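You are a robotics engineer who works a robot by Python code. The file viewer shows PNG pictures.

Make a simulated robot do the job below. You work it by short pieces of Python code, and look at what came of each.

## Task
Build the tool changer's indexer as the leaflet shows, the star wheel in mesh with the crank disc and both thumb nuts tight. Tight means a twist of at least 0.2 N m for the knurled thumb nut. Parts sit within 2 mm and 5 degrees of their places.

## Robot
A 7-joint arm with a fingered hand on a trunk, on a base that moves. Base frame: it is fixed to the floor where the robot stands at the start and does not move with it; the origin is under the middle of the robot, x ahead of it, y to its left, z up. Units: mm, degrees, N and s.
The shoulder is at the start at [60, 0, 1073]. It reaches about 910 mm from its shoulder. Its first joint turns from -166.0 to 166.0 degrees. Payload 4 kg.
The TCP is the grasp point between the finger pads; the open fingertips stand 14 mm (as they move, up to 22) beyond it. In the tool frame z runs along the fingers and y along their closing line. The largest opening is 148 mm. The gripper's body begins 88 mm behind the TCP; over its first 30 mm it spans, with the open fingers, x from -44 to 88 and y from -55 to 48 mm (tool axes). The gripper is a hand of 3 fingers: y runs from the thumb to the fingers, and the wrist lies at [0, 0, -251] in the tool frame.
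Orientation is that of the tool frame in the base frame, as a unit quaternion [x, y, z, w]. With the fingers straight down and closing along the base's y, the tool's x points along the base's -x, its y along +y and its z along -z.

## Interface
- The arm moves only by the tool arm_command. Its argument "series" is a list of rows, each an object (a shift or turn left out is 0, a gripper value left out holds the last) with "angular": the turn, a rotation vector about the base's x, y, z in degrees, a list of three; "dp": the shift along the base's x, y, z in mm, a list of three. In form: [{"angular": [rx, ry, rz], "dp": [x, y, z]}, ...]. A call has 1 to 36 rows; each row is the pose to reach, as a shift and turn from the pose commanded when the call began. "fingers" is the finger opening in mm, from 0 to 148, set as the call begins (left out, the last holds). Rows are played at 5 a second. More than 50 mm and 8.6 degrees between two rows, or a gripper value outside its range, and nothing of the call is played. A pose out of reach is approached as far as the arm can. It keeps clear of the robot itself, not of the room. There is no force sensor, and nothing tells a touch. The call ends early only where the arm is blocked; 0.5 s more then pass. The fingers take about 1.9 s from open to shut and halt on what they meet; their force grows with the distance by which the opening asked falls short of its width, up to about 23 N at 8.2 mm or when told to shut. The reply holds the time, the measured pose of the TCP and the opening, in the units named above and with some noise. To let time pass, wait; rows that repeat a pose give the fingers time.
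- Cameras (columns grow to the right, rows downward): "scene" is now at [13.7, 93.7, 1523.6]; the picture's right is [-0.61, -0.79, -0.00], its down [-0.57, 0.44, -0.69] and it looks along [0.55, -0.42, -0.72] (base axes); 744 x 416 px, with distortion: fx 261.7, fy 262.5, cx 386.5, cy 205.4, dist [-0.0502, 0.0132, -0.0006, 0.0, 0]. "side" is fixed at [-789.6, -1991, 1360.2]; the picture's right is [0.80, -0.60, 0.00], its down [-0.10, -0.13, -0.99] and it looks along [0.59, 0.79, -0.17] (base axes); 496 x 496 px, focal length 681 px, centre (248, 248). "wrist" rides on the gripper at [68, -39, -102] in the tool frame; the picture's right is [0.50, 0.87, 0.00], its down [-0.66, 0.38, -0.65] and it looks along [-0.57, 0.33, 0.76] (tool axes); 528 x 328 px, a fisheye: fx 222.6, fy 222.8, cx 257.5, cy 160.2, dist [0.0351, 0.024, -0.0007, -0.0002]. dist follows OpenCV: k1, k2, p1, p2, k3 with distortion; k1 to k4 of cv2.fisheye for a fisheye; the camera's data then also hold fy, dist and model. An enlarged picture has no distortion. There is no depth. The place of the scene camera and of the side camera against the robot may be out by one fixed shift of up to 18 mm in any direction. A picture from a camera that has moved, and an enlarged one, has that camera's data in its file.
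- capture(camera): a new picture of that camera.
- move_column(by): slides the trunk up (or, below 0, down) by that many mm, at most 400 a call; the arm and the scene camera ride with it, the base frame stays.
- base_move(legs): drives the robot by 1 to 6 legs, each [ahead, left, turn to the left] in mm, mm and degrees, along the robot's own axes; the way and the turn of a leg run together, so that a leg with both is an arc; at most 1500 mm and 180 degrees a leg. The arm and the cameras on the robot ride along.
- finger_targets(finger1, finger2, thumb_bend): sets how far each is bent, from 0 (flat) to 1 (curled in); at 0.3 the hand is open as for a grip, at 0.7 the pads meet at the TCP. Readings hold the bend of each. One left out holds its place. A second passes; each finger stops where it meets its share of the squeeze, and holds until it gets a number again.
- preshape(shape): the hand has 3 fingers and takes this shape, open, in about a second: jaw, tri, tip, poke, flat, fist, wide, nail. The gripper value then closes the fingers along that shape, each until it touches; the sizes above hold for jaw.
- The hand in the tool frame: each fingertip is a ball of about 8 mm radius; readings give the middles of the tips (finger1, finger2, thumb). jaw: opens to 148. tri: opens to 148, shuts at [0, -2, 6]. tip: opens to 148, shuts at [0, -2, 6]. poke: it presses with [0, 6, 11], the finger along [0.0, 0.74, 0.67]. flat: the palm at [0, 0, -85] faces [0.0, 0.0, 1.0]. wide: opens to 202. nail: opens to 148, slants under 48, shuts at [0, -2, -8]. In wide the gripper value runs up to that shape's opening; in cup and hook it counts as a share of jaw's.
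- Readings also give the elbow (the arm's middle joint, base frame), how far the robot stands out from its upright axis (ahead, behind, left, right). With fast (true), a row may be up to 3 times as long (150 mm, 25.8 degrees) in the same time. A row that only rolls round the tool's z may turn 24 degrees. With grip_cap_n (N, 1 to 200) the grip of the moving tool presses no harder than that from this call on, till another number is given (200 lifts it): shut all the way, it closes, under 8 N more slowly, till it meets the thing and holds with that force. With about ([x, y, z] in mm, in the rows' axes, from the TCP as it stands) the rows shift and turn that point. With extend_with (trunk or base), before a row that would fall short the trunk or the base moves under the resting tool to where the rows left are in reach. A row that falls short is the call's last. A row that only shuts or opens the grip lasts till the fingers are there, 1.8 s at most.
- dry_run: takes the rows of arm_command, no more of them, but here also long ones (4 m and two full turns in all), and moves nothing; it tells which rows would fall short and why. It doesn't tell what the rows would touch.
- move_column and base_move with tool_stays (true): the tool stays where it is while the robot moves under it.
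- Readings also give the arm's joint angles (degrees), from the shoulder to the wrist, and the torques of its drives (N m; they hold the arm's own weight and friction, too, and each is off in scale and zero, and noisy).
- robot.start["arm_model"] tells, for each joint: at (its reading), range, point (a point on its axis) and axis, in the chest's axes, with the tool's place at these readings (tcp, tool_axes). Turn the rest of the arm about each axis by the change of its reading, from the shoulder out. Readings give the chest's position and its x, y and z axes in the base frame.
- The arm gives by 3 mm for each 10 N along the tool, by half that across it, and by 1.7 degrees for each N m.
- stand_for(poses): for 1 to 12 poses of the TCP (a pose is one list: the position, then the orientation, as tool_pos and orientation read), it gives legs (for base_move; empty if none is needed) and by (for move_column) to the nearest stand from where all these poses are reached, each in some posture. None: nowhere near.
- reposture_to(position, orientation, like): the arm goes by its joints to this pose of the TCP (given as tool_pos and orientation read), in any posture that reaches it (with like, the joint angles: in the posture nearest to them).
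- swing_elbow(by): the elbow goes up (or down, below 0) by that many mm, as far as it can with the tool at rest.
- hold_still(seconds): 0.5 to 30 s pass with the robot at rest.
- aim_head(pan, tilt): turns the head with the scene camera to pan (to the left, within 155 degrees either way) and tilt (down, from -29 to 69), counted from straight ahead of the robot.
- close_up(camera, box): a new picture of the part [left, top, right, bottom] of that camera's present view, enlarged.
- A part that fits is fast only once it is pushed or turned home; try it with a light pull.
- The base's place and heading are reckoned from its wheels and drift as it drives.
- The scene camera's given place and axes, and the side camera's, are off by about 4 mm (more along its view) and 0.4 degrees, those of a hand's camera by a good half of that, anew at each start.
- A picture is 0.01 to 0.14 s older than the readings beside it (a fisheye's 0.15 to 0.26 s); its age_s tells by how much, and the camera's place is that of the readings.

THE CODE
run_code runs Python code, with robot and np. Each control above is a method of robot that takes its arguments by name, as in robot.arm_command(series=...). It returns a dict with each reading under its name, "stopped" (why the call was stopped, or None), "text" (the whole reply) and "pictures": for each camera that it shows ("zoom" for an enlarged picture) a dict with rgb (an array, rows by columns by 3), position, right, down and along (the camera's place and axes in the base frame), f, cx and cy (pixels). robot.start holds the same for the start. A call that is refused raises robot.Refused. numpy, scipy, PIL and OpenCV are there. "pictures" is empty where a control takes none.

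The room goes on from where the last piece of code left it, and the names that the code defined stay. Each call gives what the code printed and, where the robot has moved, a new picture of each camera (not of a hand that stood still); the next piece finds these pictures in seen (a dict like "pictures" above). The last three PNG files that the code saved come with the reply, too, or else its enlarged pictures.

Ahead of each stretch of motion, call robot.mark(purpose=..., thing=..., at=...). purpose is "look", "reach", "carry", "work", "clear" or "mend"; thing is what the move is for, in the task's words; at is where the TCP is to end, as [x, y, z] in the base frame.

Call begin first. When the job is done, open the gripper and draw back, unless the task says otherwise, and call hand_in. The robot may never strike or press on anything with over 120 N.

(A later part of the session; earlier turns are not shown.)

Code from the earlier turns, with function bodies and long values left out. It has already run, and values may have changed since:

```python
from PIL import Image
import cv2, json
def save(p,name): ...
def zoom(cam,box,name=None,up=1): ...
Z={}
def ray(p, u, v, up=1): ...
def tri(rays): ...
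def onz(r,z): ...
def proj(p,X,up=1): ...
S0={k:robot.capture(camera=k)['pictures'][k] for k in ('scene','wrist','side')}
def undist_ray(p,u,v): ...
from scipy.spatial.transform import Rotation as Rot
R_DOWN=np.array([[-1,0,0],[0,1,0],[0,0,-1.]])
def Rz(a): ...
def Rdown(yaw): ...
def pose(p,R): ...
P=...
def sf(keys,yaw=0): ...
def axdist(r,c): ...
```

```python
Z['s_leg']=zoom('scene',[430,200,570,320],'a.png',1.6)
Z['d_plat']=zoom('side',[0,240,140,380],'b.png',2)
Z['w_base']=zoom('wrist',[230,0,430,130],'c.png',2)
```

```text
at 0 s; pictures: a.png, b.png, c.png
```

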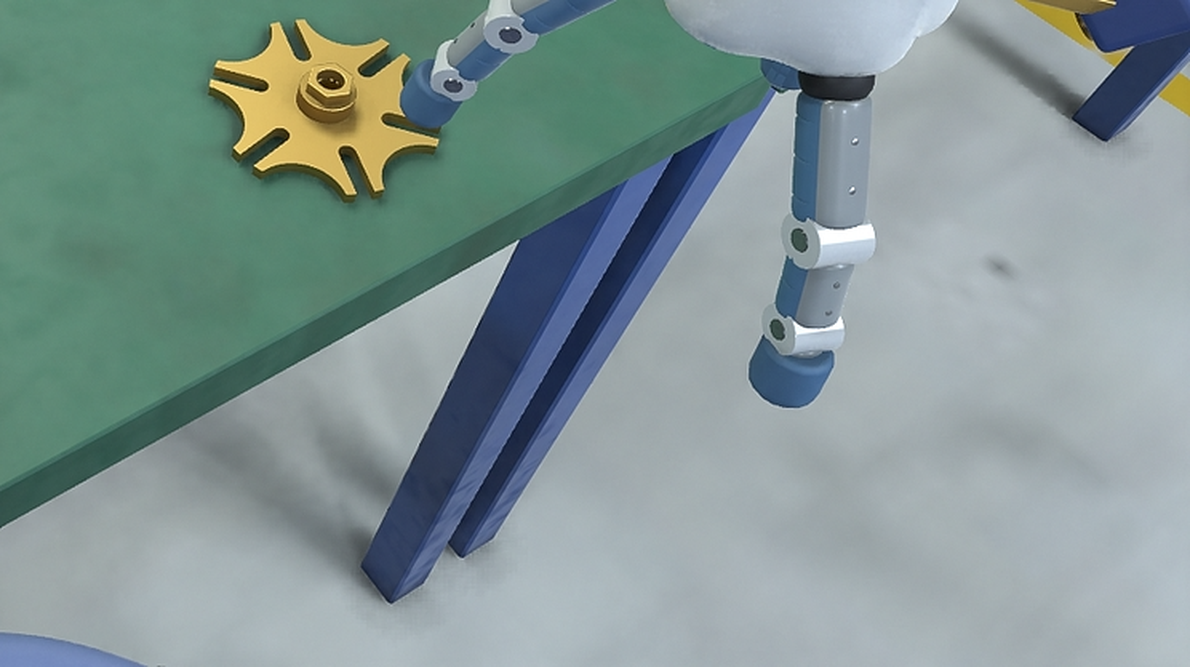

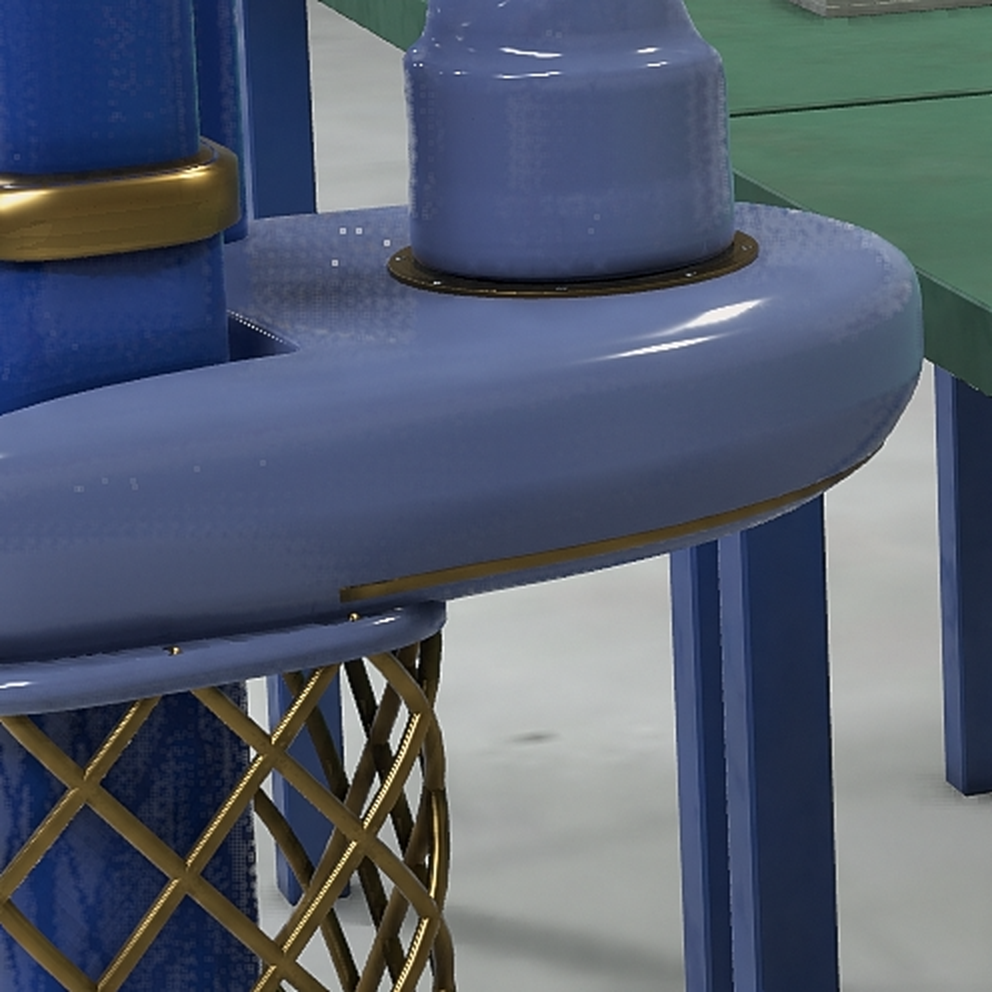

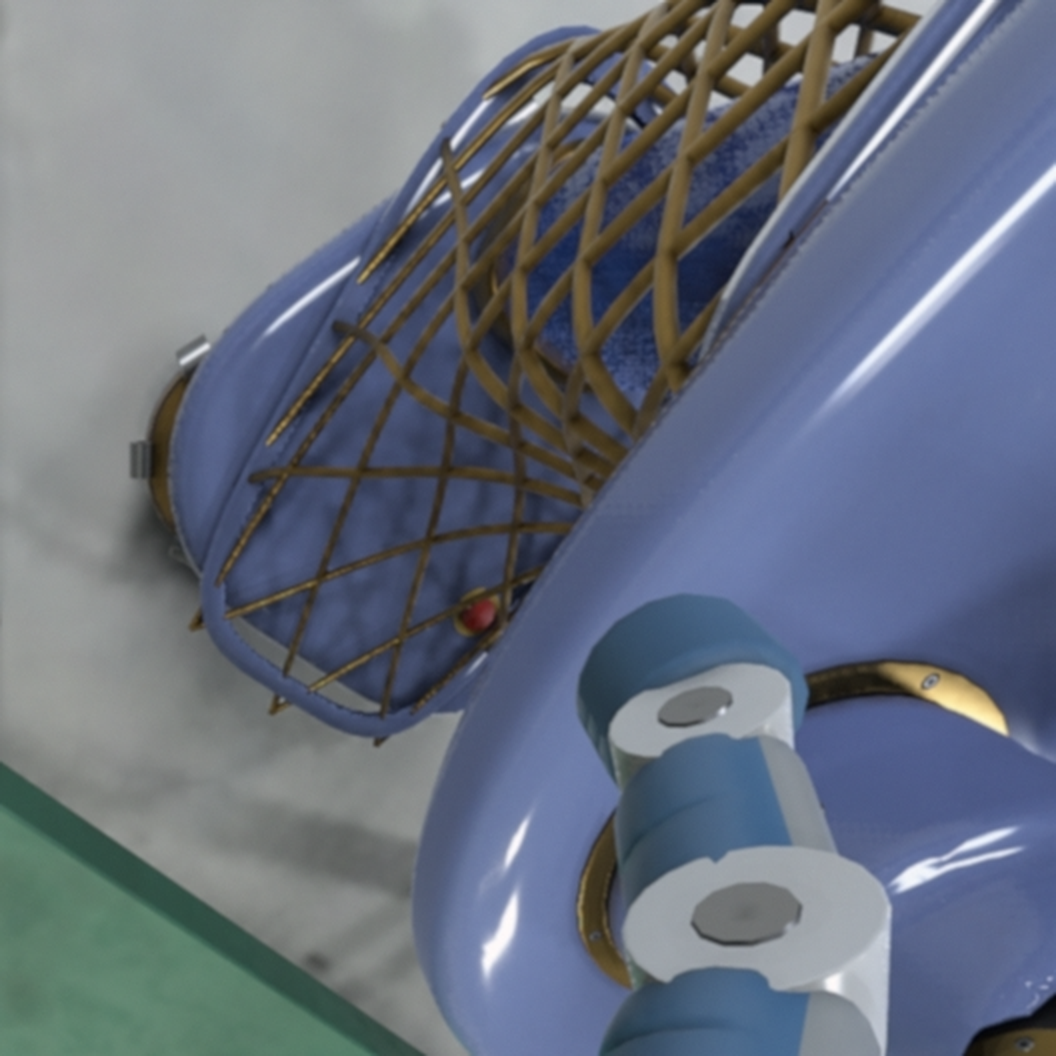

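```python
nb=np.array([0.9906,-0.1368,0]); tb=np.array([0.1368,0.9906,0])
def nt(X): return np.array([X@nb,X@tb,X[2]])
for uv in [(362,568),(390,603),(422,585),(462,558)]:
    X=onz(ray(Z['s_leg'],*uv,1.6),0); print('leg',X,nt(X))
for uv in [(132,460),(190,345),(175,555)]:
    print('wheel',onz(ray(Z['w_base'],*uv,2),70))
for uv in [(192,626),(273,712),(377,744)]:
    print('spike',onz(ray(Z['w_base'],*uv,2),285))
print('strip end',tri([ray(Z['d_plat'],342,595,2),ray(Z['w_base'],828,203,2)]))
for uv in [(413,900),(430,800),(480,690),(560,545),(660,410),(440,1000)]:
    print('plat outline',onz(ray(Z['w_base'],*uv,2),860))
def ony(r,y):
    o,d=r; return o+d*(y-o[1])/d[1]
for uv in [(450,598),(600,565),(700,540),(800,505),(880,450),(920,350)]:
    print(uv,[ony(ray(Z['d_plat'],*uv,2),y) for y in (-140,-100,-60)])
print('flange',ony(ray(Z['d_plat'],573,258,2),0))
```

```text
leg [ 254.92 -640.55    0.  ] [ 340.15 -599.65    0.  ]
leg [ 210.91 -635.12    0.  ] [ 295.81 -600.3     0.  ]
leg [ 202.55 -677.58    0.  ] [ 293.33 -643.5     0.  ]
leg [ 195.1  -735.76    0.  ] [ 293.92 -702.15    0.  ]
wheel [ 153.25 -252.72   70.  ]
wheel [  33.29 -250.94   70.  ]
wheel [ 210.92 -157.02   70.  ]
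spike [ 227.15 -138.41  285.  ]
spike [257.55  -9.29 285.  ]
spike [227.19 117.54 285.  ]
strip end (array([-102.13, -132.75,  817.73]), [3.1938788996442855, 3.193878899644308])
plat outline [167.39 -90.19 860.  ]
plat outline [ 122.8  -121.45  860.  ]
plat outline [  75.2  -138.74  860.  ]
plat outline [  21.03 -152.83  860.  ]
plat outline [ -24.76 -155.94  860.  ]
plat outline [208.95 -31.23 860.  ]
(450, 598) [array([ -62.64, -140.  ,  812.77]), array([ -46.93, -100.  ,  800.94]), array([-31.22, -60.  , 789.11])]
(600, 565) [array([   2.89, -140.  ,  815.73]), array([  20.01, -100.  ,  803.97]), array([ 37.14, -60.  , 792.2 ])]
(700, 540) [array([  48.05, -140.  ,  819.07]), array([  66.16, -100.  ,  807.38]), array([ 84.26, -60.  , 795.69])]
(800, 505) [array([  94.57, -140.  ,  826.9 ]), array([ 113.68, -100.  ,  815.37]), array([132.79, -60.  , 803.85])]
(880, 450) [array([ 133.06, -140.  ,  845.27]), array([ 153.  , -100.  ,  834.14]), array([172.94, -60.  , 823.01])]
(920, 350) [array([ 153.61, -140.  ,  886.76]), array([ 174.  , -100.  ,  876.53]), array([194.38, -60.  , 866.3 ])]
flange [ 56.1    0.   916.35]
at 0 s; pictures: none, as the robot has not moved
```

```python
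r=robot.capture(camera='wrist'); print(r.keys()); print(r['text'])
np.set_printoptions(precision=4,suppress=True,linewidth=160)
for i in range(4):
    p=zoom('wrist',[200,100,330,230]); print(p['position'],p['along'],p['right'],p['f'],p['cx'],p['cy'],p['rgb'].shape)
r=robot.dry_run(series=[{'dp':[345,307,-150],'angular':[0,0,-7.85]}]); print(r['text'])
import inspect
print([m for m in dir(robot) if not m.startswith('_')])
```

```text
dict_keys(['stopped', 'text', 'taken', 'pictures'])
taken
[  45.8 -331.2 1212.7] [ 0.5662  0.3269 -0.7567] [-0.4996  0.8663  0.0005] 853.0 232.0 243.3 (528, 528, 3)
[  45.8 -331.2 1212.7] [ 0.5662  0.3269 -0.7567] [-0.4996  0.8663  0.0005] 853.0 232.0 243.3 (528, 528, 3)
[  45.8 -331.2 1212.7] [ 0.5662  0.3269 -0.7567] [-0.4996  0.8663  0.0005] 853.0 232.0 243.3 (528, 528, 3)
[  45.8 -331.2 1212.7] [ 0.5662  0.3269 -0.7567] [-0.4996  0.8663  0.0005] 853.0 232.0 243.3 (528, 528, 3)
every row is in reach
fingertips at the last pose, as now bent (base frame): [[395.0, 65.0, 955.0], [535.0, 46.0, 955.0], [448.0, -66.0, 955.0]]
['Refused', 'start']
at 0 s; pictures: scene, wrist, side, 034_zoom.png, 035_zoom.png, 036_zoom.png
```

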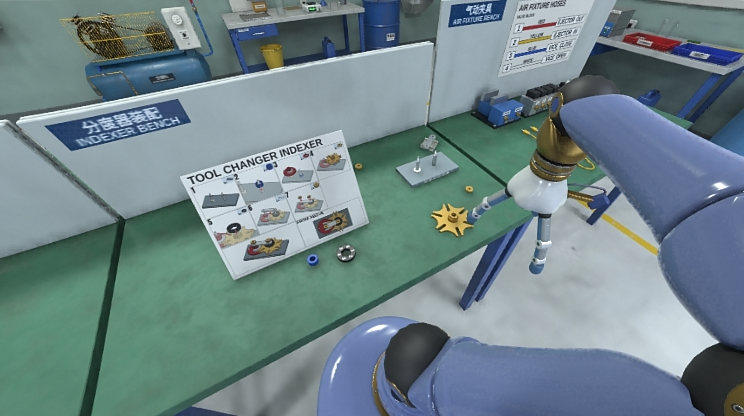

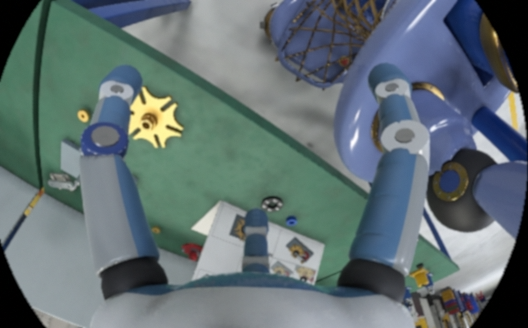

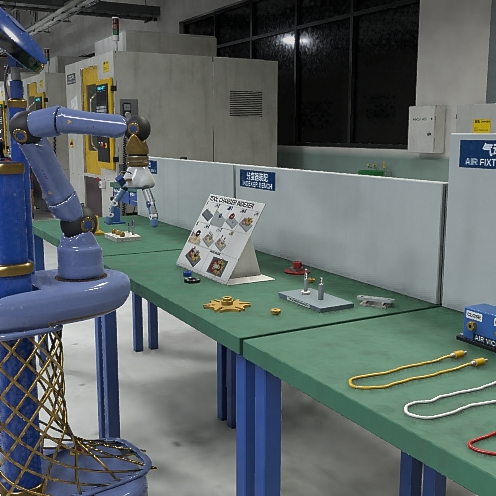

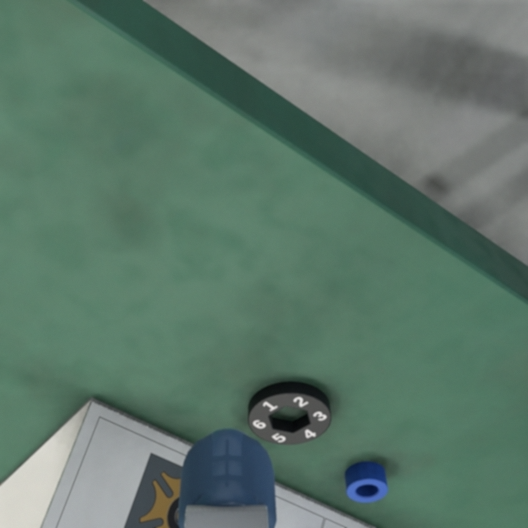

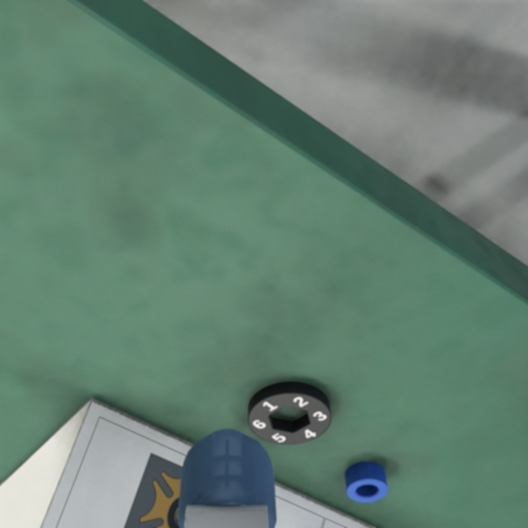

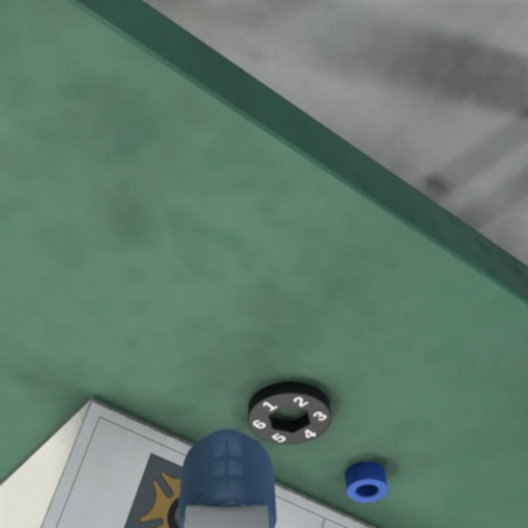

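```python
from scipy.interpolate import PchipInterpolator
from scipy.spatial.transform import Slerp
np.set_printoptions(precision=2,suppress=True,linewidth=160)
class St: pass
st=St(); st.p=np.array([114.5,-292.2,1111.0]); st.R=R_DOWN.copy(); st.last=None
def yaw_of(R):
    M=R@R_DOWN.T; return np.degrees(np.arctan2(M[1,0],M[0,0]))
def plan(wps,v=40,w=7.5,ease=True,minrows=2):
    """wps: list of (pos, yaw[deg, unwrapped]) ; returns absolute list of (p,yaw) rows on a smooth path"""
    pts=[np.r_[st.p,st.yaw]]+[np.r_[np.array(p,float),y] for p,y in wps]
    pts=np.array(pts)
    seg=np.maximum(np.maximum(np.linalg.norm(np.diff(pts[:,:3],axis=0),axis=1)/v,np.abs(np.diff(pts[:,3]))/w),1e-3)
    s=np.r_[0,np.cumsum(seg)]
    f=PchipInterpolator(s,pts,axis=0)
    ss=np.linspace(0,s[-1],400); q=f(ss)
    c=np.r_[0,np.cumsum(np.maximum(np.maximum(np.linalg.norm(np.diff(q[:,:3],axis=0),axis=1)/v,np.abs(np.diff(q[:,3]))/w),1e-9))]
    L=c[-1]
    n=max(minrows,int(np.ceil(L+(2 if ease and L>1.5 else 0))))
    wts=np.ones(n)
    if ease and n>=4: wts[0]=0.4; wts[1]=0.8; wts[-1]=0.3; wts[-2]=0.7
    u=np.cumsum(wts)/wts.sum()*L
    return [f(x) for x in np.interp(u,c,ss)]
st.yaw=0.0
def rows_of(path):
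    return [{'dp':[float(x) for x in (q[:3]-st.p)],'angular':[0.,0.,float(q[3]-st.yaw)]} for q in path]
def brief(r):
    R=Rot.from_quat(r['orientation']).as_matrix()
    print('t',r['clock'],'pos',r['tool_pos'],'yaw %.1f'%yaw_of(R),'tilt',np.degrees(R[:2,2]),'open',r['opening'],'stopped',r['stopped'])
    print('  q',r['joint angles'],'tq',r['joint torques'],'chest',r['chest position'],'elbow',r['elbow'])
    print('  tips',r['fingertips'],'bend',r['bend'],'cmd',st.p,st.yaw)
def run(path,quiet=False,**kw):
    r=robot.arm_command(series=rows_of(path),**kw)
    st.p=np.array(path[-1][:3]); st.yaw=float(path[-1][3]); st.last=r
    if not quiet or r['stopped']: brief(r)
    extra=[l for l in r['text'].split('\n') if l.split(':')[0] not in r]
    if extra: print('  TEXT',extra)
    return r
def go(wps,v=40,w=7.5,quiet=False,**kw): return run(plan(wps,v,w),quiet=quiet,**kw)
def dry(wps,v=40,w=7.5):
    print(robot.dry_run(series=rows_of(plan(wps,v,w)))['text'])
robot.mark(purpose='reach',thing='blue spacer',at=[460,15,950])
r=robot.move_column(by=82); print(r['text'])
st.p=st.p+np.array([0,0,82.])
dry([((330,-170,1090),10),((455,15,960),22)])
```

```text
clock: 1.6
tool_pos: [113.7, -292.5, 1191.6]
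orientation: [0.0, 1.0, -0.001, -0.001]
opening: 147.9
shape: jaw
bend: [0.3, 0.3, 0.3]
fingertips: [[70.6, 41.6, 6.1], [-70.5, 40.3, 5.8], [-0.3, -83.1, 6.1]]
joint angles: [-7.3, -33.8, -59.5, 115.4, -28.8, 84.2, -134.3]
joint torques: [0.33, 3.79, 3.78, -6.37, -0.04, 0.14, -0.01]
elbow: [-103.9, -52.7, 1442.8]
trunk travel left (down, up): [-590.0, 0.0]
robot x, y, heading: [1.4, 1.8, 0.0]
stands out: [261.0, 285.0, 320.0, 383.0]
chest position: [0.4, 0.4, 1153.2]
chest axes: [[1.0, 0.0, 0.0001], [0.0, 1.0, -0.0001], [-0.0001, 0.0001, 1.0]]
head pan, tilt: [-37.8, 46.4]
every row is in reach
fingertips at the last pose, as now bent (base frame): [[374.0, 26.0, 954.0], [505.0, 80.0, 954.0], [486.0, -61.0, 954.0]]
at 2 s; pictures: scene, wrist, side
```

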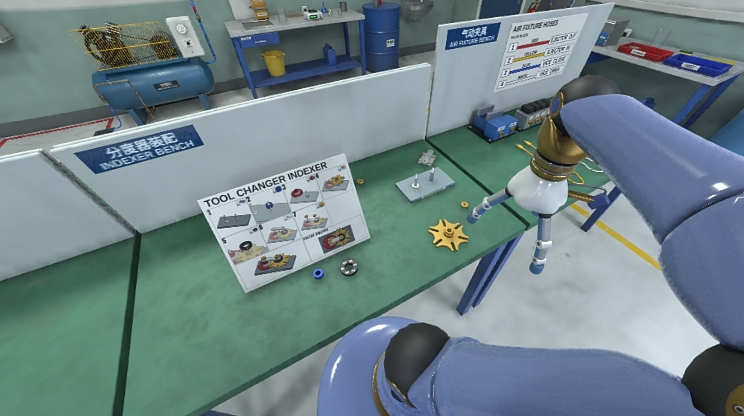

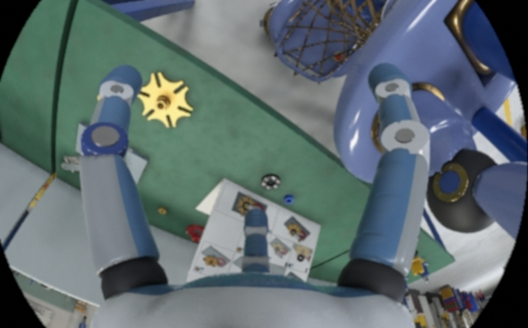

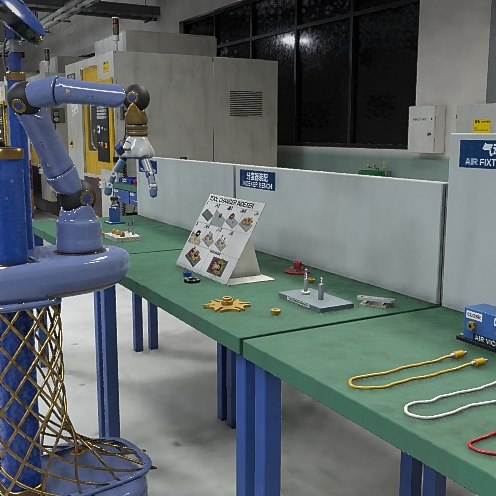

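```python
Z['s_up']=zoom('scene',[300,150,480,290]); Z['w_up']=zoom('wrist',[110,60,310,260])
CAM_T=np.array([68,-39,-102.])
p=Z['w_up']; print(p['position'], p['position']-R_DOWN@CAM_T)
st.p=np.array([114.0,-292.3,1191.5])
robot.mark(purpose='reach',thing='blue spacer',at=[458,15,925])
r=go([((330,-170,1080),10),((452,8,960),21),((458,15,925),22)],fingers=50)
Z['w1']=zoom('wrist',[150,50,370,270],'a.png',2)
Z['d1']=zoom('side',[160,230,220,290],'b.png',2)
print(Z['w1']['position'],Z['w1']['along'])
```

```text
[  45.  -331.1 1294.4] [ 113.  -292.1 1192.4]
t 5.4 pos [457.8, 13.9, 924.7] yaw 21.9 tilt [ 0.02 -0.11] open 51.5 stopped None
  q [-33.8, 35.2, -38.3, 118.7, 35.3, 38.0, -140.2] tq [0.57, -11.86, -2.14, -4.24, -0.01, -0.04, 0.0] chest [0.5, 0.4, 1153.6] elbow [251.5, 103.4, 1413.8]
  tips [[28.4, 17.2, 4.2], [-27.7, 17.1, 5.6], [-0.3, -33.5, 5.8]] bend [0.57, 0.57, 0.56] cmd [458.  15. 925.] 21.999999999999996
[ 410.3  -46.9 1027.1] [ 0.4   0.51 -0.76]
at 5 s; pictures: scene, wrist, side, a.png, b.png
```

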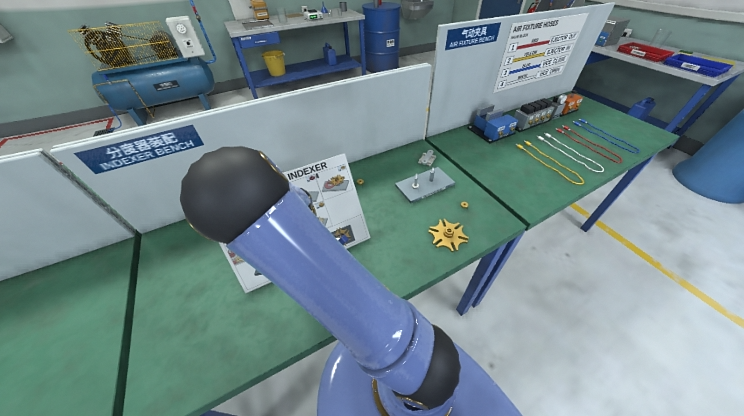

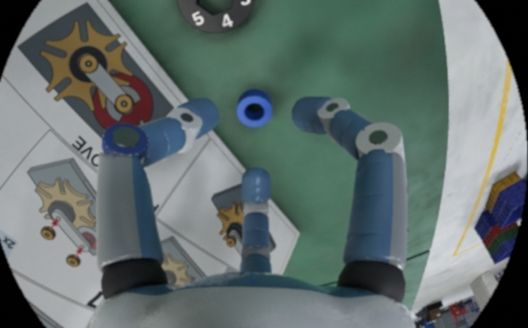

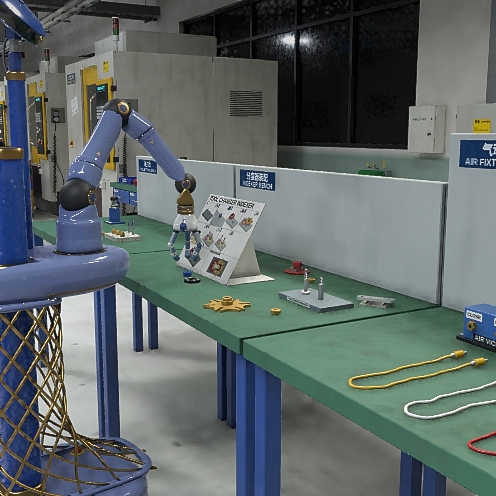

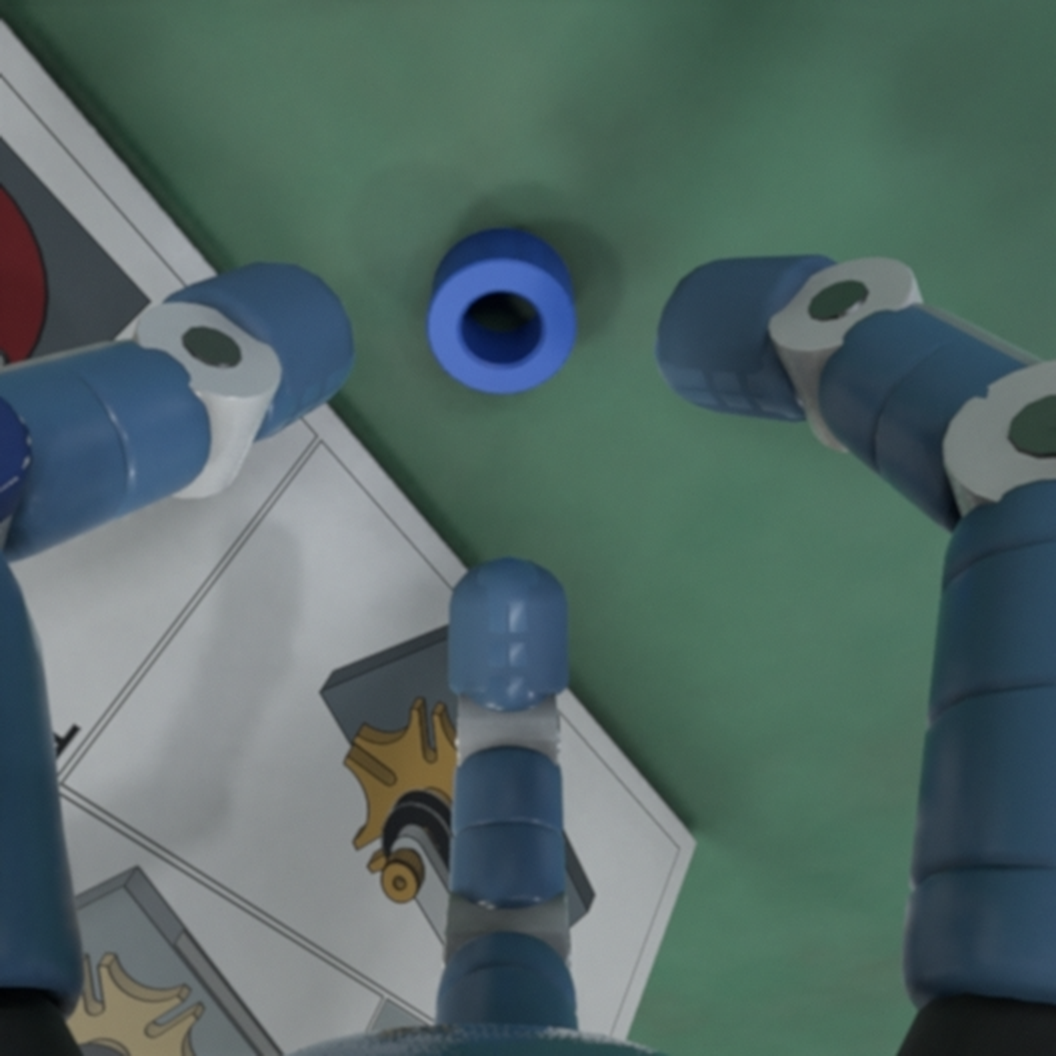

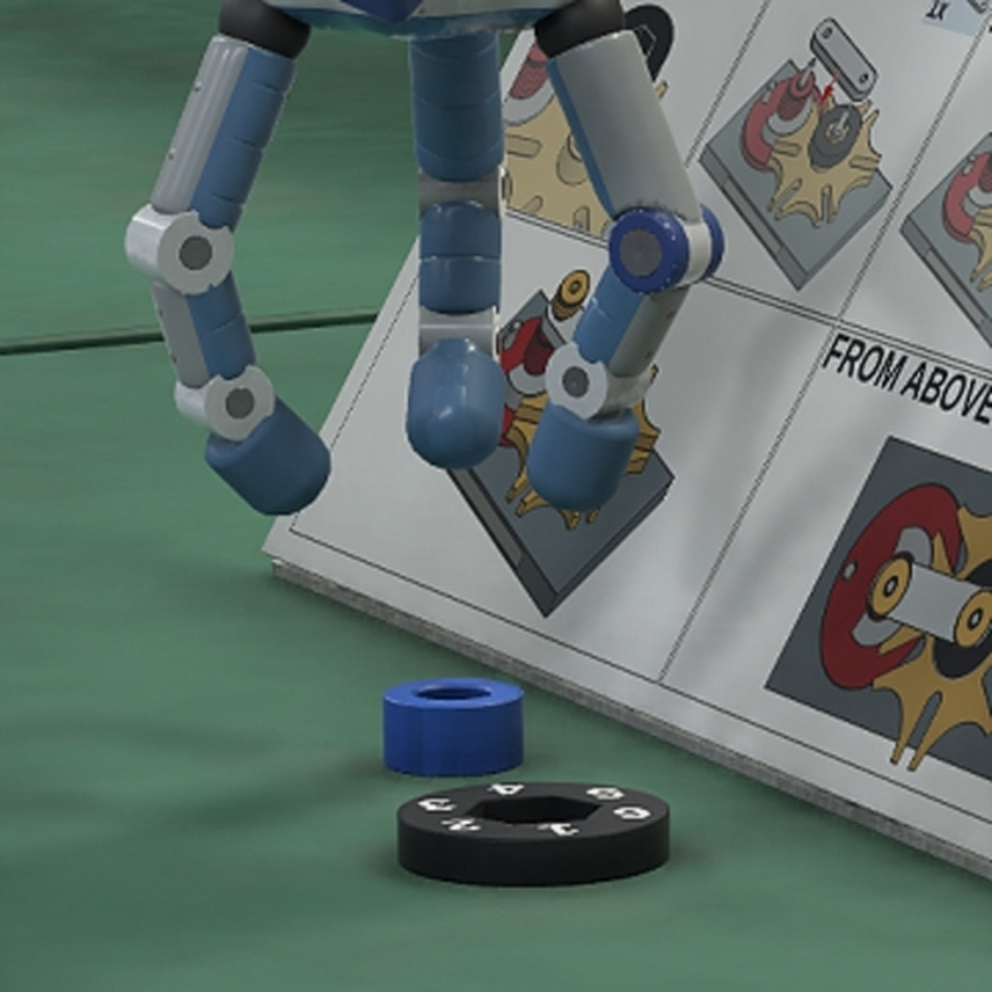

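```python
from scipy.ndimage import map_coordinates, gaussian_filter
from scipy.optimize import least_squares
from PIL import ImageDraw
def circ(c,r,a0=0,a1=360,n=72):
    a=np.radians(np.linspace(a0,a1,n,endpoint=False)); return np.c_[c[0]+r*np.cos(a),c[1]+r*np.sin(a),np.full(n,float(c[2]))]
def overlay(p,curves,name,up=2,pts=None,crop=None):
    im=Image.fromarray(p['rgb']); im=im.resize((int(im.width*up),int(im.height*up)),Image.LANCZOS); d=ImageDraw.Draw(im)
    cols=[(255,0,0),(0,255,0),(255,255,0),(0,255,255),(255,0,255),(255,128,0)]
    for i,c in enumerate(curves):
        for u,v in proj(p,c,up): d.ellipse([u-0.8,v-0.8,u+0.8,v+0.8],fill=cols[i%6])
    if pts is not None:
        for u,v in (np.array(pts)+0.5)*up-0.5: d.point([u,v],fill=(255,255,255))
    if crop: im=im.crop(crop)
    im.save(name)
def edges(p,X,Xo,win=5,sig=1.0,thr=2.0):
    """X 3D pts on a curve, Xo pts a bit along the curve; returns edge pts, normals, strengths"""
    key='_g%.1f'%sig
    if key not in p: p[key]=np.stack([gaussian_filter(p['rgb'][...,k].astype(float),sig) for k in range(3)],-1)
    g=p[key]; u=proj(p,X); t=proj(p,Xo)-u; t/=np.linalg.norm(t,axis=1)[:,None]; n=np.c_[t[:,1],-t[:,0]]
    s=np.arange(-win,win+0.01,0.25)
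    q=u[:,None,:]+s[None,:,None]*n[:,None,:]
    v=np.stack([map_coordinates(g[...,k],[q[...,1],q[...,0]],order=3,mode='nearest',prefilter=False) for k in range(3)],-1)
    gr=np.linalg.norm(np.gradient(v,0.25,axis=1),axis=2)
    i=gr.argmax(1); m=gr.max(1)
    H,W=g.shape[:2]
    ok=(i>0)&(i<len(s)-1)&(m>thr)&(u[:,0]>2)&(u[:,0]<W-3)&(u[:,1]>2)&(u[:,1]<H-3)
    return u+s[i][:,None]*n,n,ok
def fit(model,x0,wins=(8,4,2.5),sig=1.0,thr=2.0,prior=None):
    """model(x)-> list of (picture, X, Xo)"""
    x=np.array(x0,float)
    for win in wins:
        E=[edges(p,X,Xo,win,sig,thr) for p,X,Xo in model(x)]
        def res(x):
            r=[(((proj(p,X)-e)*n).sum(1))[ok] for (p,X,Xo),(e,n,ok) in zip(model(x),E)]
            if prior: r.append(prior(x))
            return np.concatenate(r)
        s=least_squares(res,x,loss='cauchy',f_scale=0.5); x=s.x
    r=res(x); return x,float(np.median(np.abs(r))),len(r)
def C(p,c,r,a0=0,a1=360,n=72): return (p,circ(c,r,a0,a1,n),circ(c,r,a0+0.5,a1+0.5,n))
def az(p,c): d=np.array(p['position'])-np.array(c); return np.degrees(np.arctan2(d[1],d[0]))
p=Z['w1']
for z in (878,880,882):
    c=onz(ray(p,502,328,2),z); a=az(p,c)
    x,e,n=fit(lambda x:[C(p,(x[0],x[1],z),x[2],a+90,a+270),C(p,(x[0],x[1],z),x[3]),C(p,(x[0],x[1],z-x[4]),x[2],a-65,a+65)],[c[0],c[1],14.5,8.3,15])
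    print(z,x,e,n)
overlay(p,[circ((x[0],x[1],z),x[2]),circ((x[0],x[1],z),x[3]),circ((x[0],x[1],z-x[4]),x[2])],'a.png',4,crop=(700,350,1300,900))
pd=Z['d1']; c=onz(ray(pd,453,692,2),880); print(c, 140/2/pd['f']*((c-pd['position'])@pd['along']), (776-704)/2/pd['f']*((c-pd['position'])@pd['along']))
print(tri([ray(p,502,328,2),ray(pd,453,692,2)]))
def tips_world(r):
    R=Rot.from_quat(r['orientation']).as_matrix(); return np.array(r['tool_pos'])+np.array(r['fingertips'])@R.T
T=tips_world(st.last); print(T)
ph=np.linspace(0,2*np.pi,40)
def ball(p,c,r=8): return c+r*(np.cos(ph)[:,None]*np.array(p['right'])+np.sin(ph)[:,None]*np.array(p['down']))
overlay(pd,[ball(pd,t) for t in T],'b.png',2); overlay(p,[ball(p,t) for t in T],'c.png',2)
```

```text
878 [461.51  15.05  13.5    7.4   12.93] 0.021078055085663495 216
880 [460.83  14.22  13.31   7.3   12.77] 0.024030013837799208 216
882 [460.13  13.39  13.14   7.2   12.57] 0.023291909905426532 216
[455.55   9.79 880.  ] 29.753111080150525 15.301599984077415
(array([460.19,  15.27, 878.64]), [1.0382621614955292, 1.0382621614955794])
[[425.04  19.26 920.48]
 [477.12  40.09 919.06]
 [470.58 -17.08 918.97]]
at 5 s; pictures: a.png, b.png, c.png
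```

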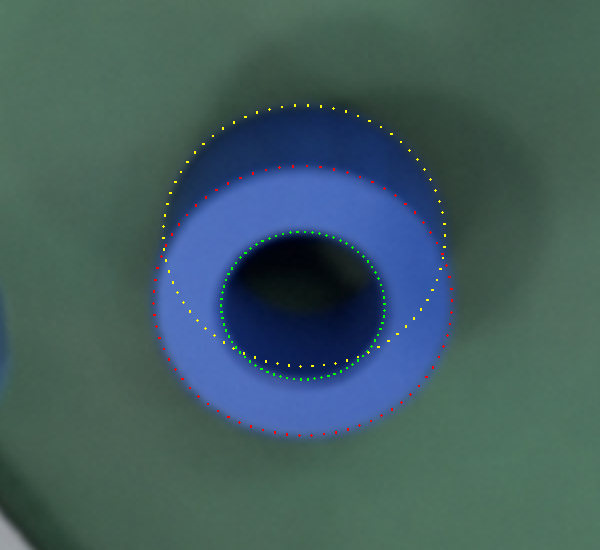

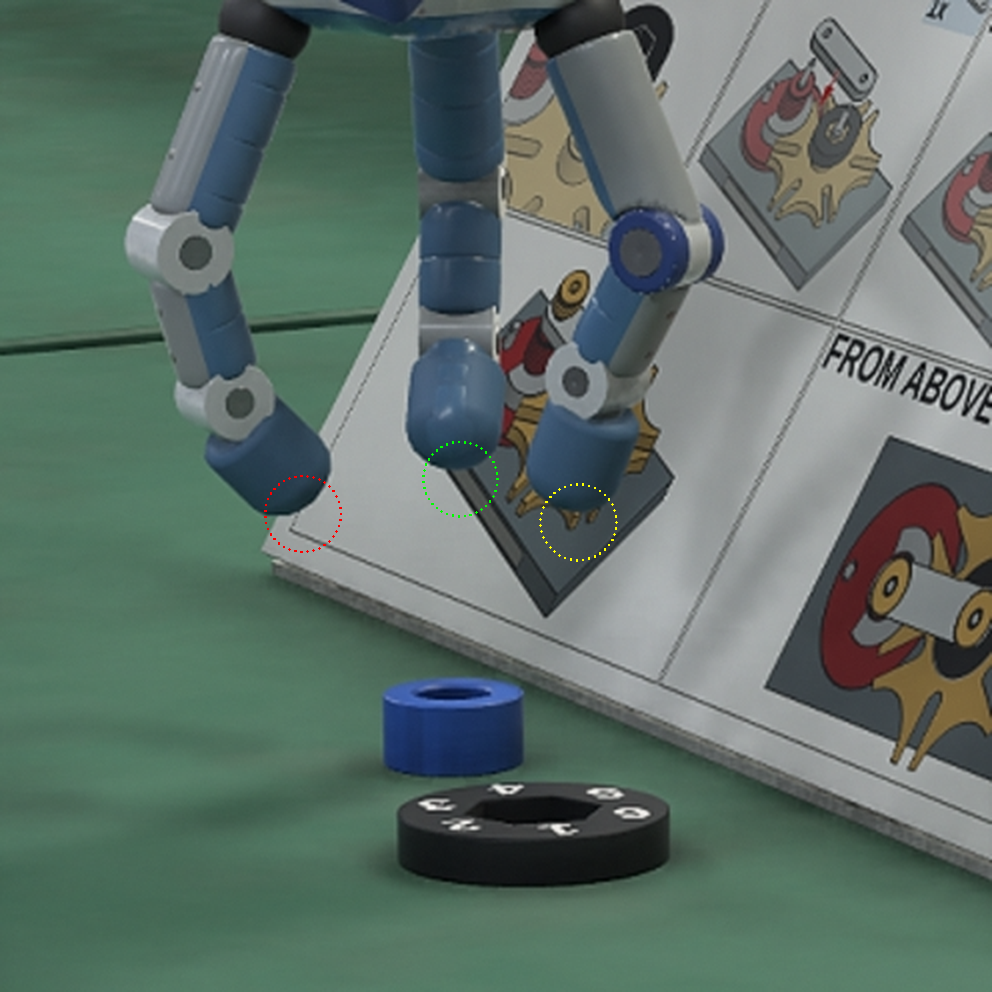

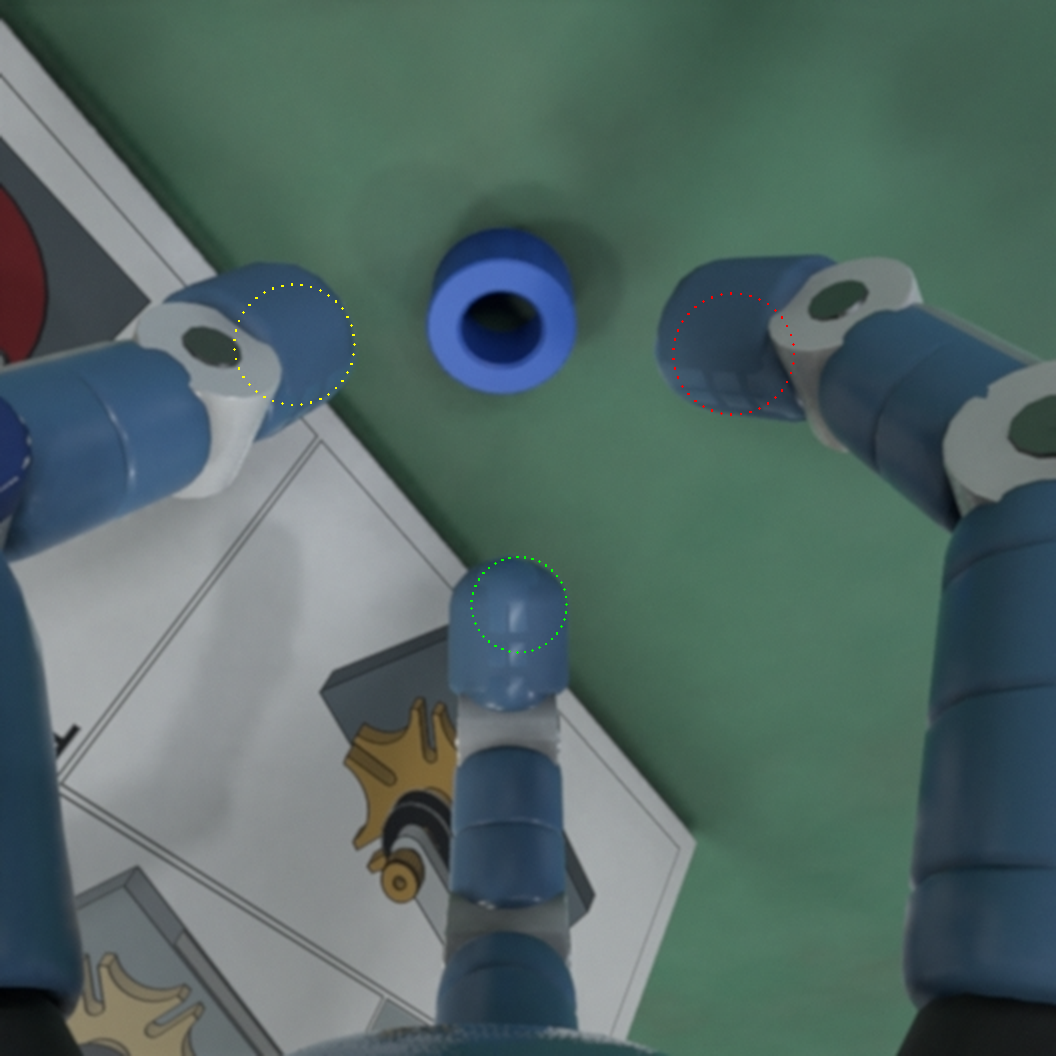

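```python
RC=np.array([Z['w_up']['right'],Z['w_up']['down'],Z['w_up']['along']]).T
print(R_DOWN.T@RC)
camlog=[]
def logcam(r,p):
    R=Rot.from_quat(r['orientation']).as_matrix(); Rc=np.array([p['right'],p['down'],p['along']]).T
    camlog.append((R.T@(np.array(p['position'])-np.array(r['tool_pos'])),R.T@Rc))
logcam(st.last,Z['w1'])
robot.mark(purpose='reach',thing='blue spacer',at=[464,19,871])
r=go([((463.5,18.5,900),22),((464.4,19.3,880),22)],v=20)
Z['w2']=zoom('wrist',[190,60,330,200],'a.png',2); logcam(r,Z['w2'])
Z['d2']=zoom('side',[160,240,220,300],'b.png',2)
print([c[0] for c in camlog])
```

```text
[[ 0.5  -0.65 -0.57]
 [ 0.87  0.38  0.33]
 [ 0.   -0.65  0.76]]
t 6.7 pos [465.2, 19.0, 880.2] yaw 22.0 tilt [-0.11 -0.02] open 51.5 stopped None
  q [-30.0, 41.5, -33.1, 117.1, 40.9, 33.4, -143.9] tq [-0.04, -13.11, -2.53, -3.69, -0.03, -0.03, -0.02] chest [0.7, 0.5, 1153.6] elbow [283.3, 107.4, 1385.0]
  tips [[28.4, 17.2, 4.2], [-27.7, 17.1, 5.6], [-0.3, -33.5, 5.8]] bend [0.57, 0.57, 0.56] cmd [464.4  19.3 880. ] 22.0
[array([  66.79,  -38.9 , -102.3 ]), array([  68.27,  -38.13, -101.48])]
at 7 s; pictures: scene, wrist, side, a.png, b.png
```

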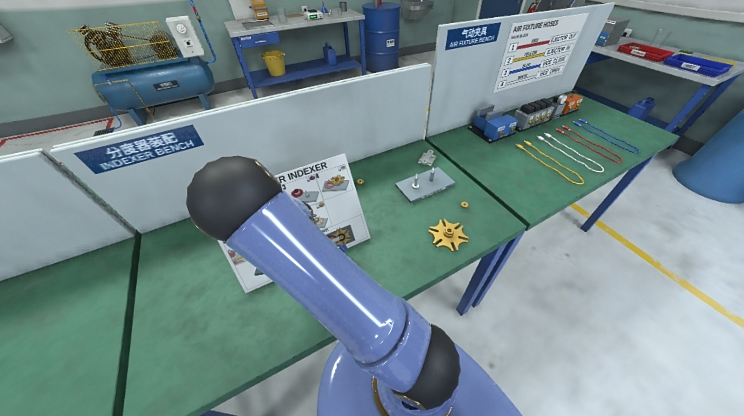

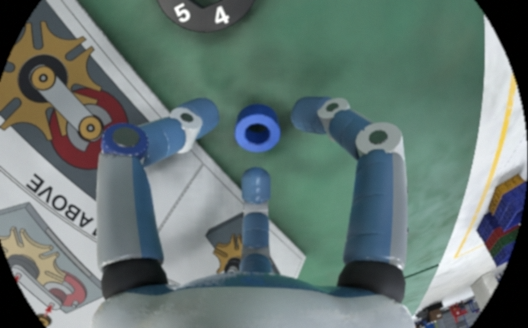

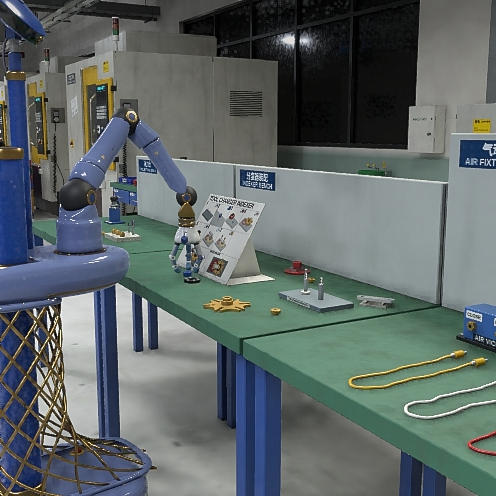

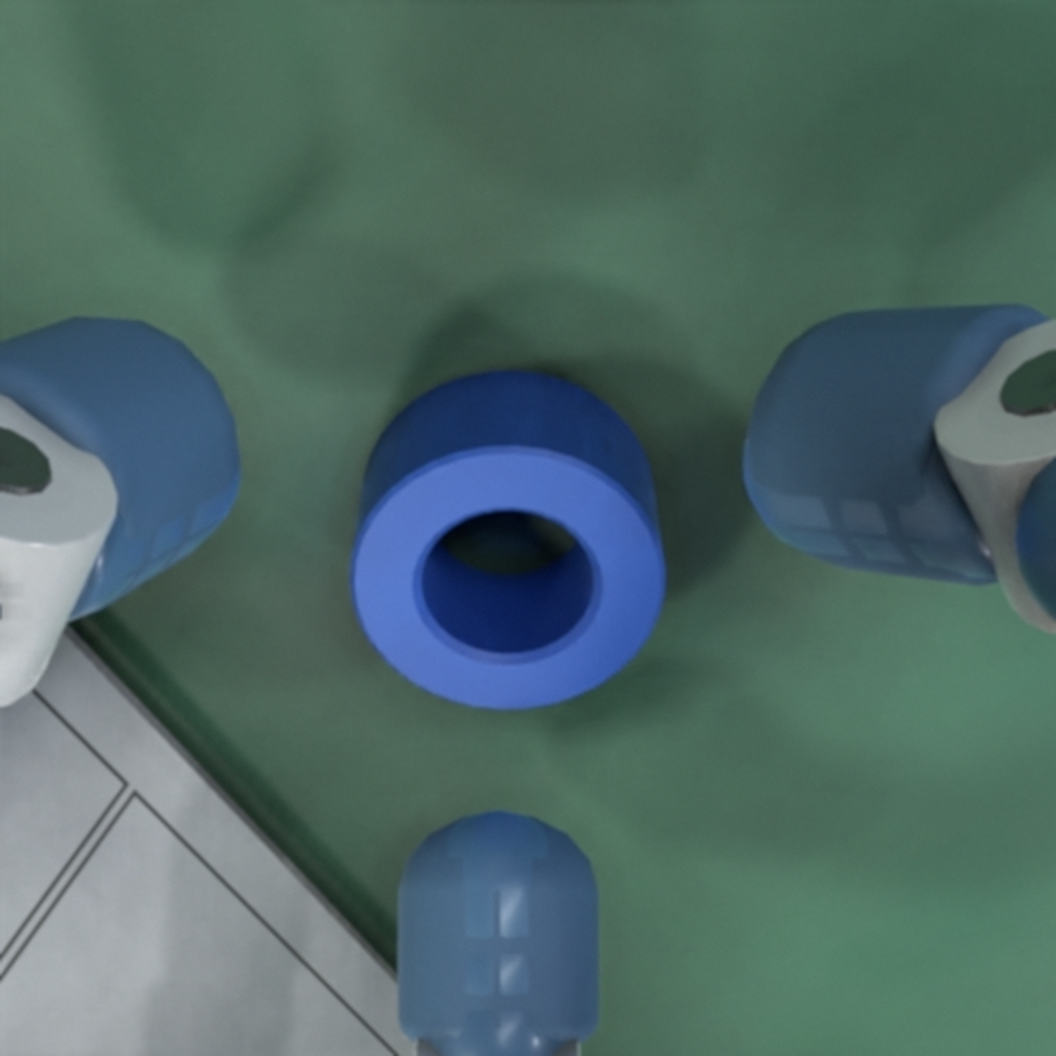

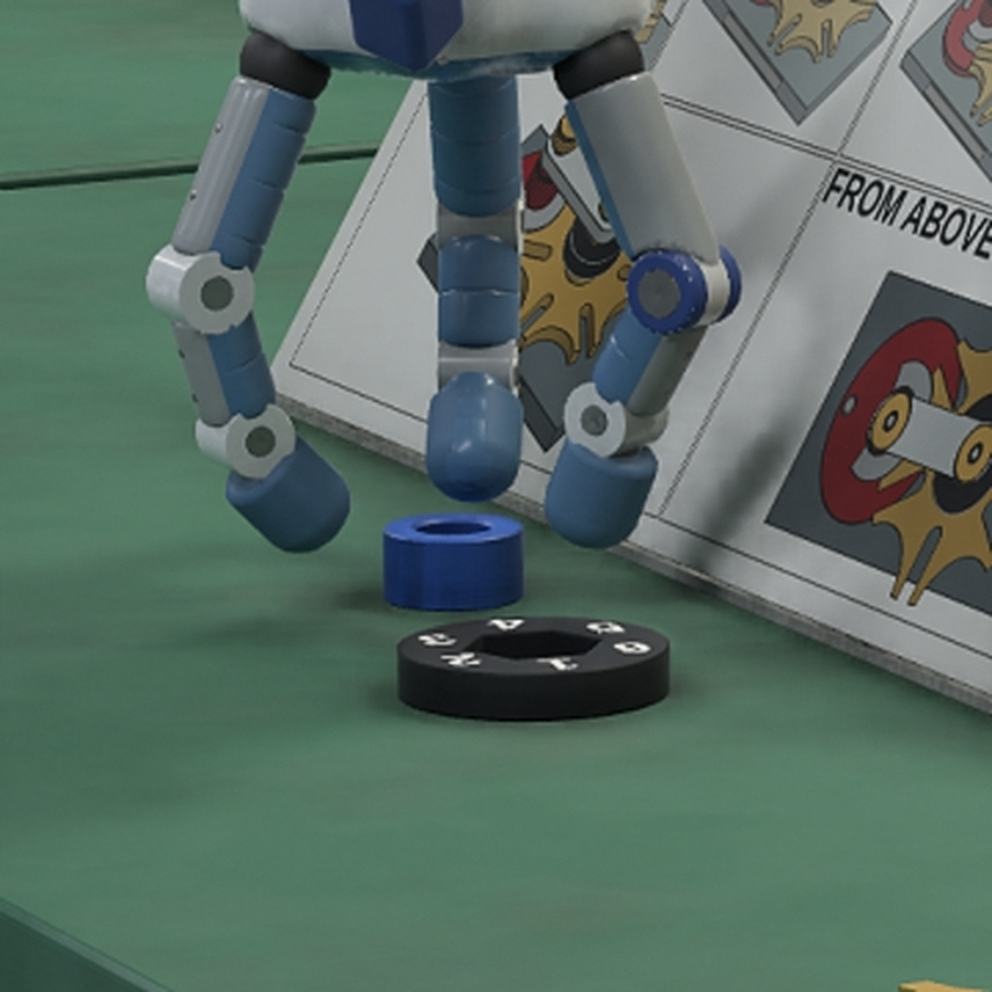

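```python
def ringmodel(p,c,ro,ri,h):
    a=az(p,c)
    return [C(p,c,ro,a+90,a+270),C(p,c,ri,a-80,a+80),C(p,(c[0],c[1],c[2]-h),ro,a-60,a+60)]
x,e,n=fit(lambda x:ringmodel(Z['w1'],x[:3],x[3],x[4],x[5])+ringmodel(Z['w2'],x[:3],x[3],x[4],x[5]),[464.4,18.6,869.5,14.3,7.9,13.7],wins=(10,5,3))
print(x,e,n)
for k in ('w1','w2'):
  for z in (866,869,872):
    y,e,n=fit(lambda y:ringmodel(Z[k],(y[0],y[1],z),y[2],y[3],y[4]),[x[0],x[1],14.3,7.9,13.7],wins=(14,6,3)); print(k,z,y,e)
print(Z['w1']['position'],Z['w2']['position'])
overlay(Z['w2'],[m[1] for m in ringmodel(Z['w2'],x[:3],x[3],x[4],x[5])],'a.png',2)
```

```text
[467.61  23.79 858.24  15.26   8.37  14.55] 0.27313183927582196 431
w1 866 [465.68  20.2   14.49   8.11   0.1 ] 0.021591736893730125
w1 869 [464.65  18.95  14.22   7.96   0.11] 0.06277332483694804
w1 872 [466.61  26.93  13.53   9.34   9.13] 0.5827150561718534
w2 866 [466.7   22.59  14.79   7.41   5.63] 0.11257221297799466
w2 869 [468.2   24.51  15.33   9.4   12.04] 0.0388163914261638
w2 872 [466.8   22.72  14.91   9.14  11.69] 0.06678876216544706
[ 410.3  -46.9 1027.1] [416.4 -41.9 981.8]
at 7 s; pictures: a.png
```

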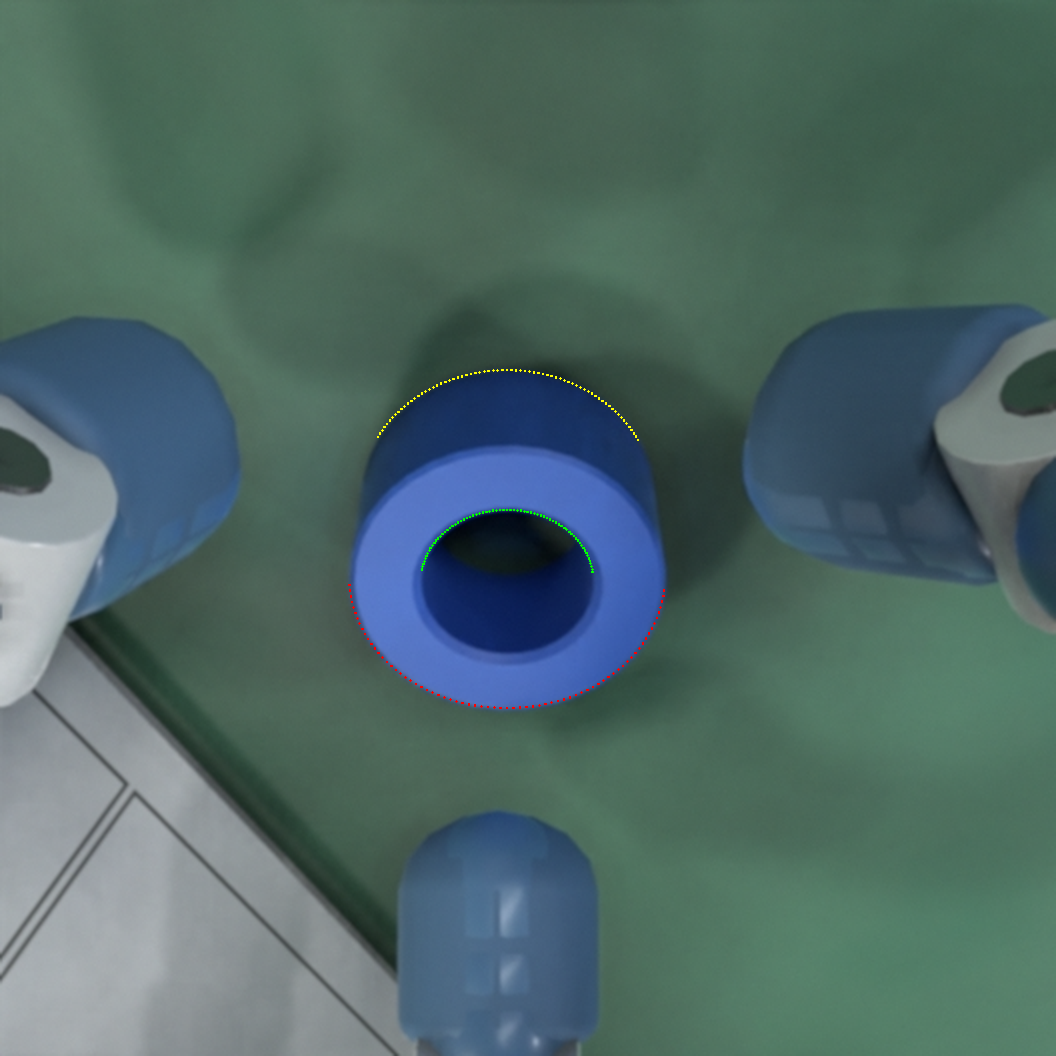

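```python
out={}
for k,uv,ro,ri in (('w1',(502,328),14.3,7.9),('w2',(508,583),14.3,7.9)):
    z=869;c=onz(ray(Z[k],*uv,2),z)
    y,e,n=fit(lambda y:ringmodel(Z[k],(y[0],y[1],z),y[2],y[3],y[4]),[c[0],c[1],ro,ri,13.7],wins=(5,3,2)); print(k,z,y,e, Z[k]['f']); out[k]=y
h1=Z['w1']['position'][2]-869;h2=Z['w2']['position'][2]-869
k1=out['w1'][2]/h1;k2=out['w2'][2]/h2
hh2=k1*(h1-h2)/(k2-k1); print('z',Z['w2']['position'][2]-hh2,'r',k2*hh2)
```

```text
w1 869 [464.65  18.89  14.24   7.94  14.22] 0.014128517870737354 456.5
w2 869 [463.14  18.1   13.9    7.66  13.39] 0.06240317241578401 764.7
z 858.6759375980738 r 15.174009907838734
at 7 s; pictures: none, as the robot has not moved
```

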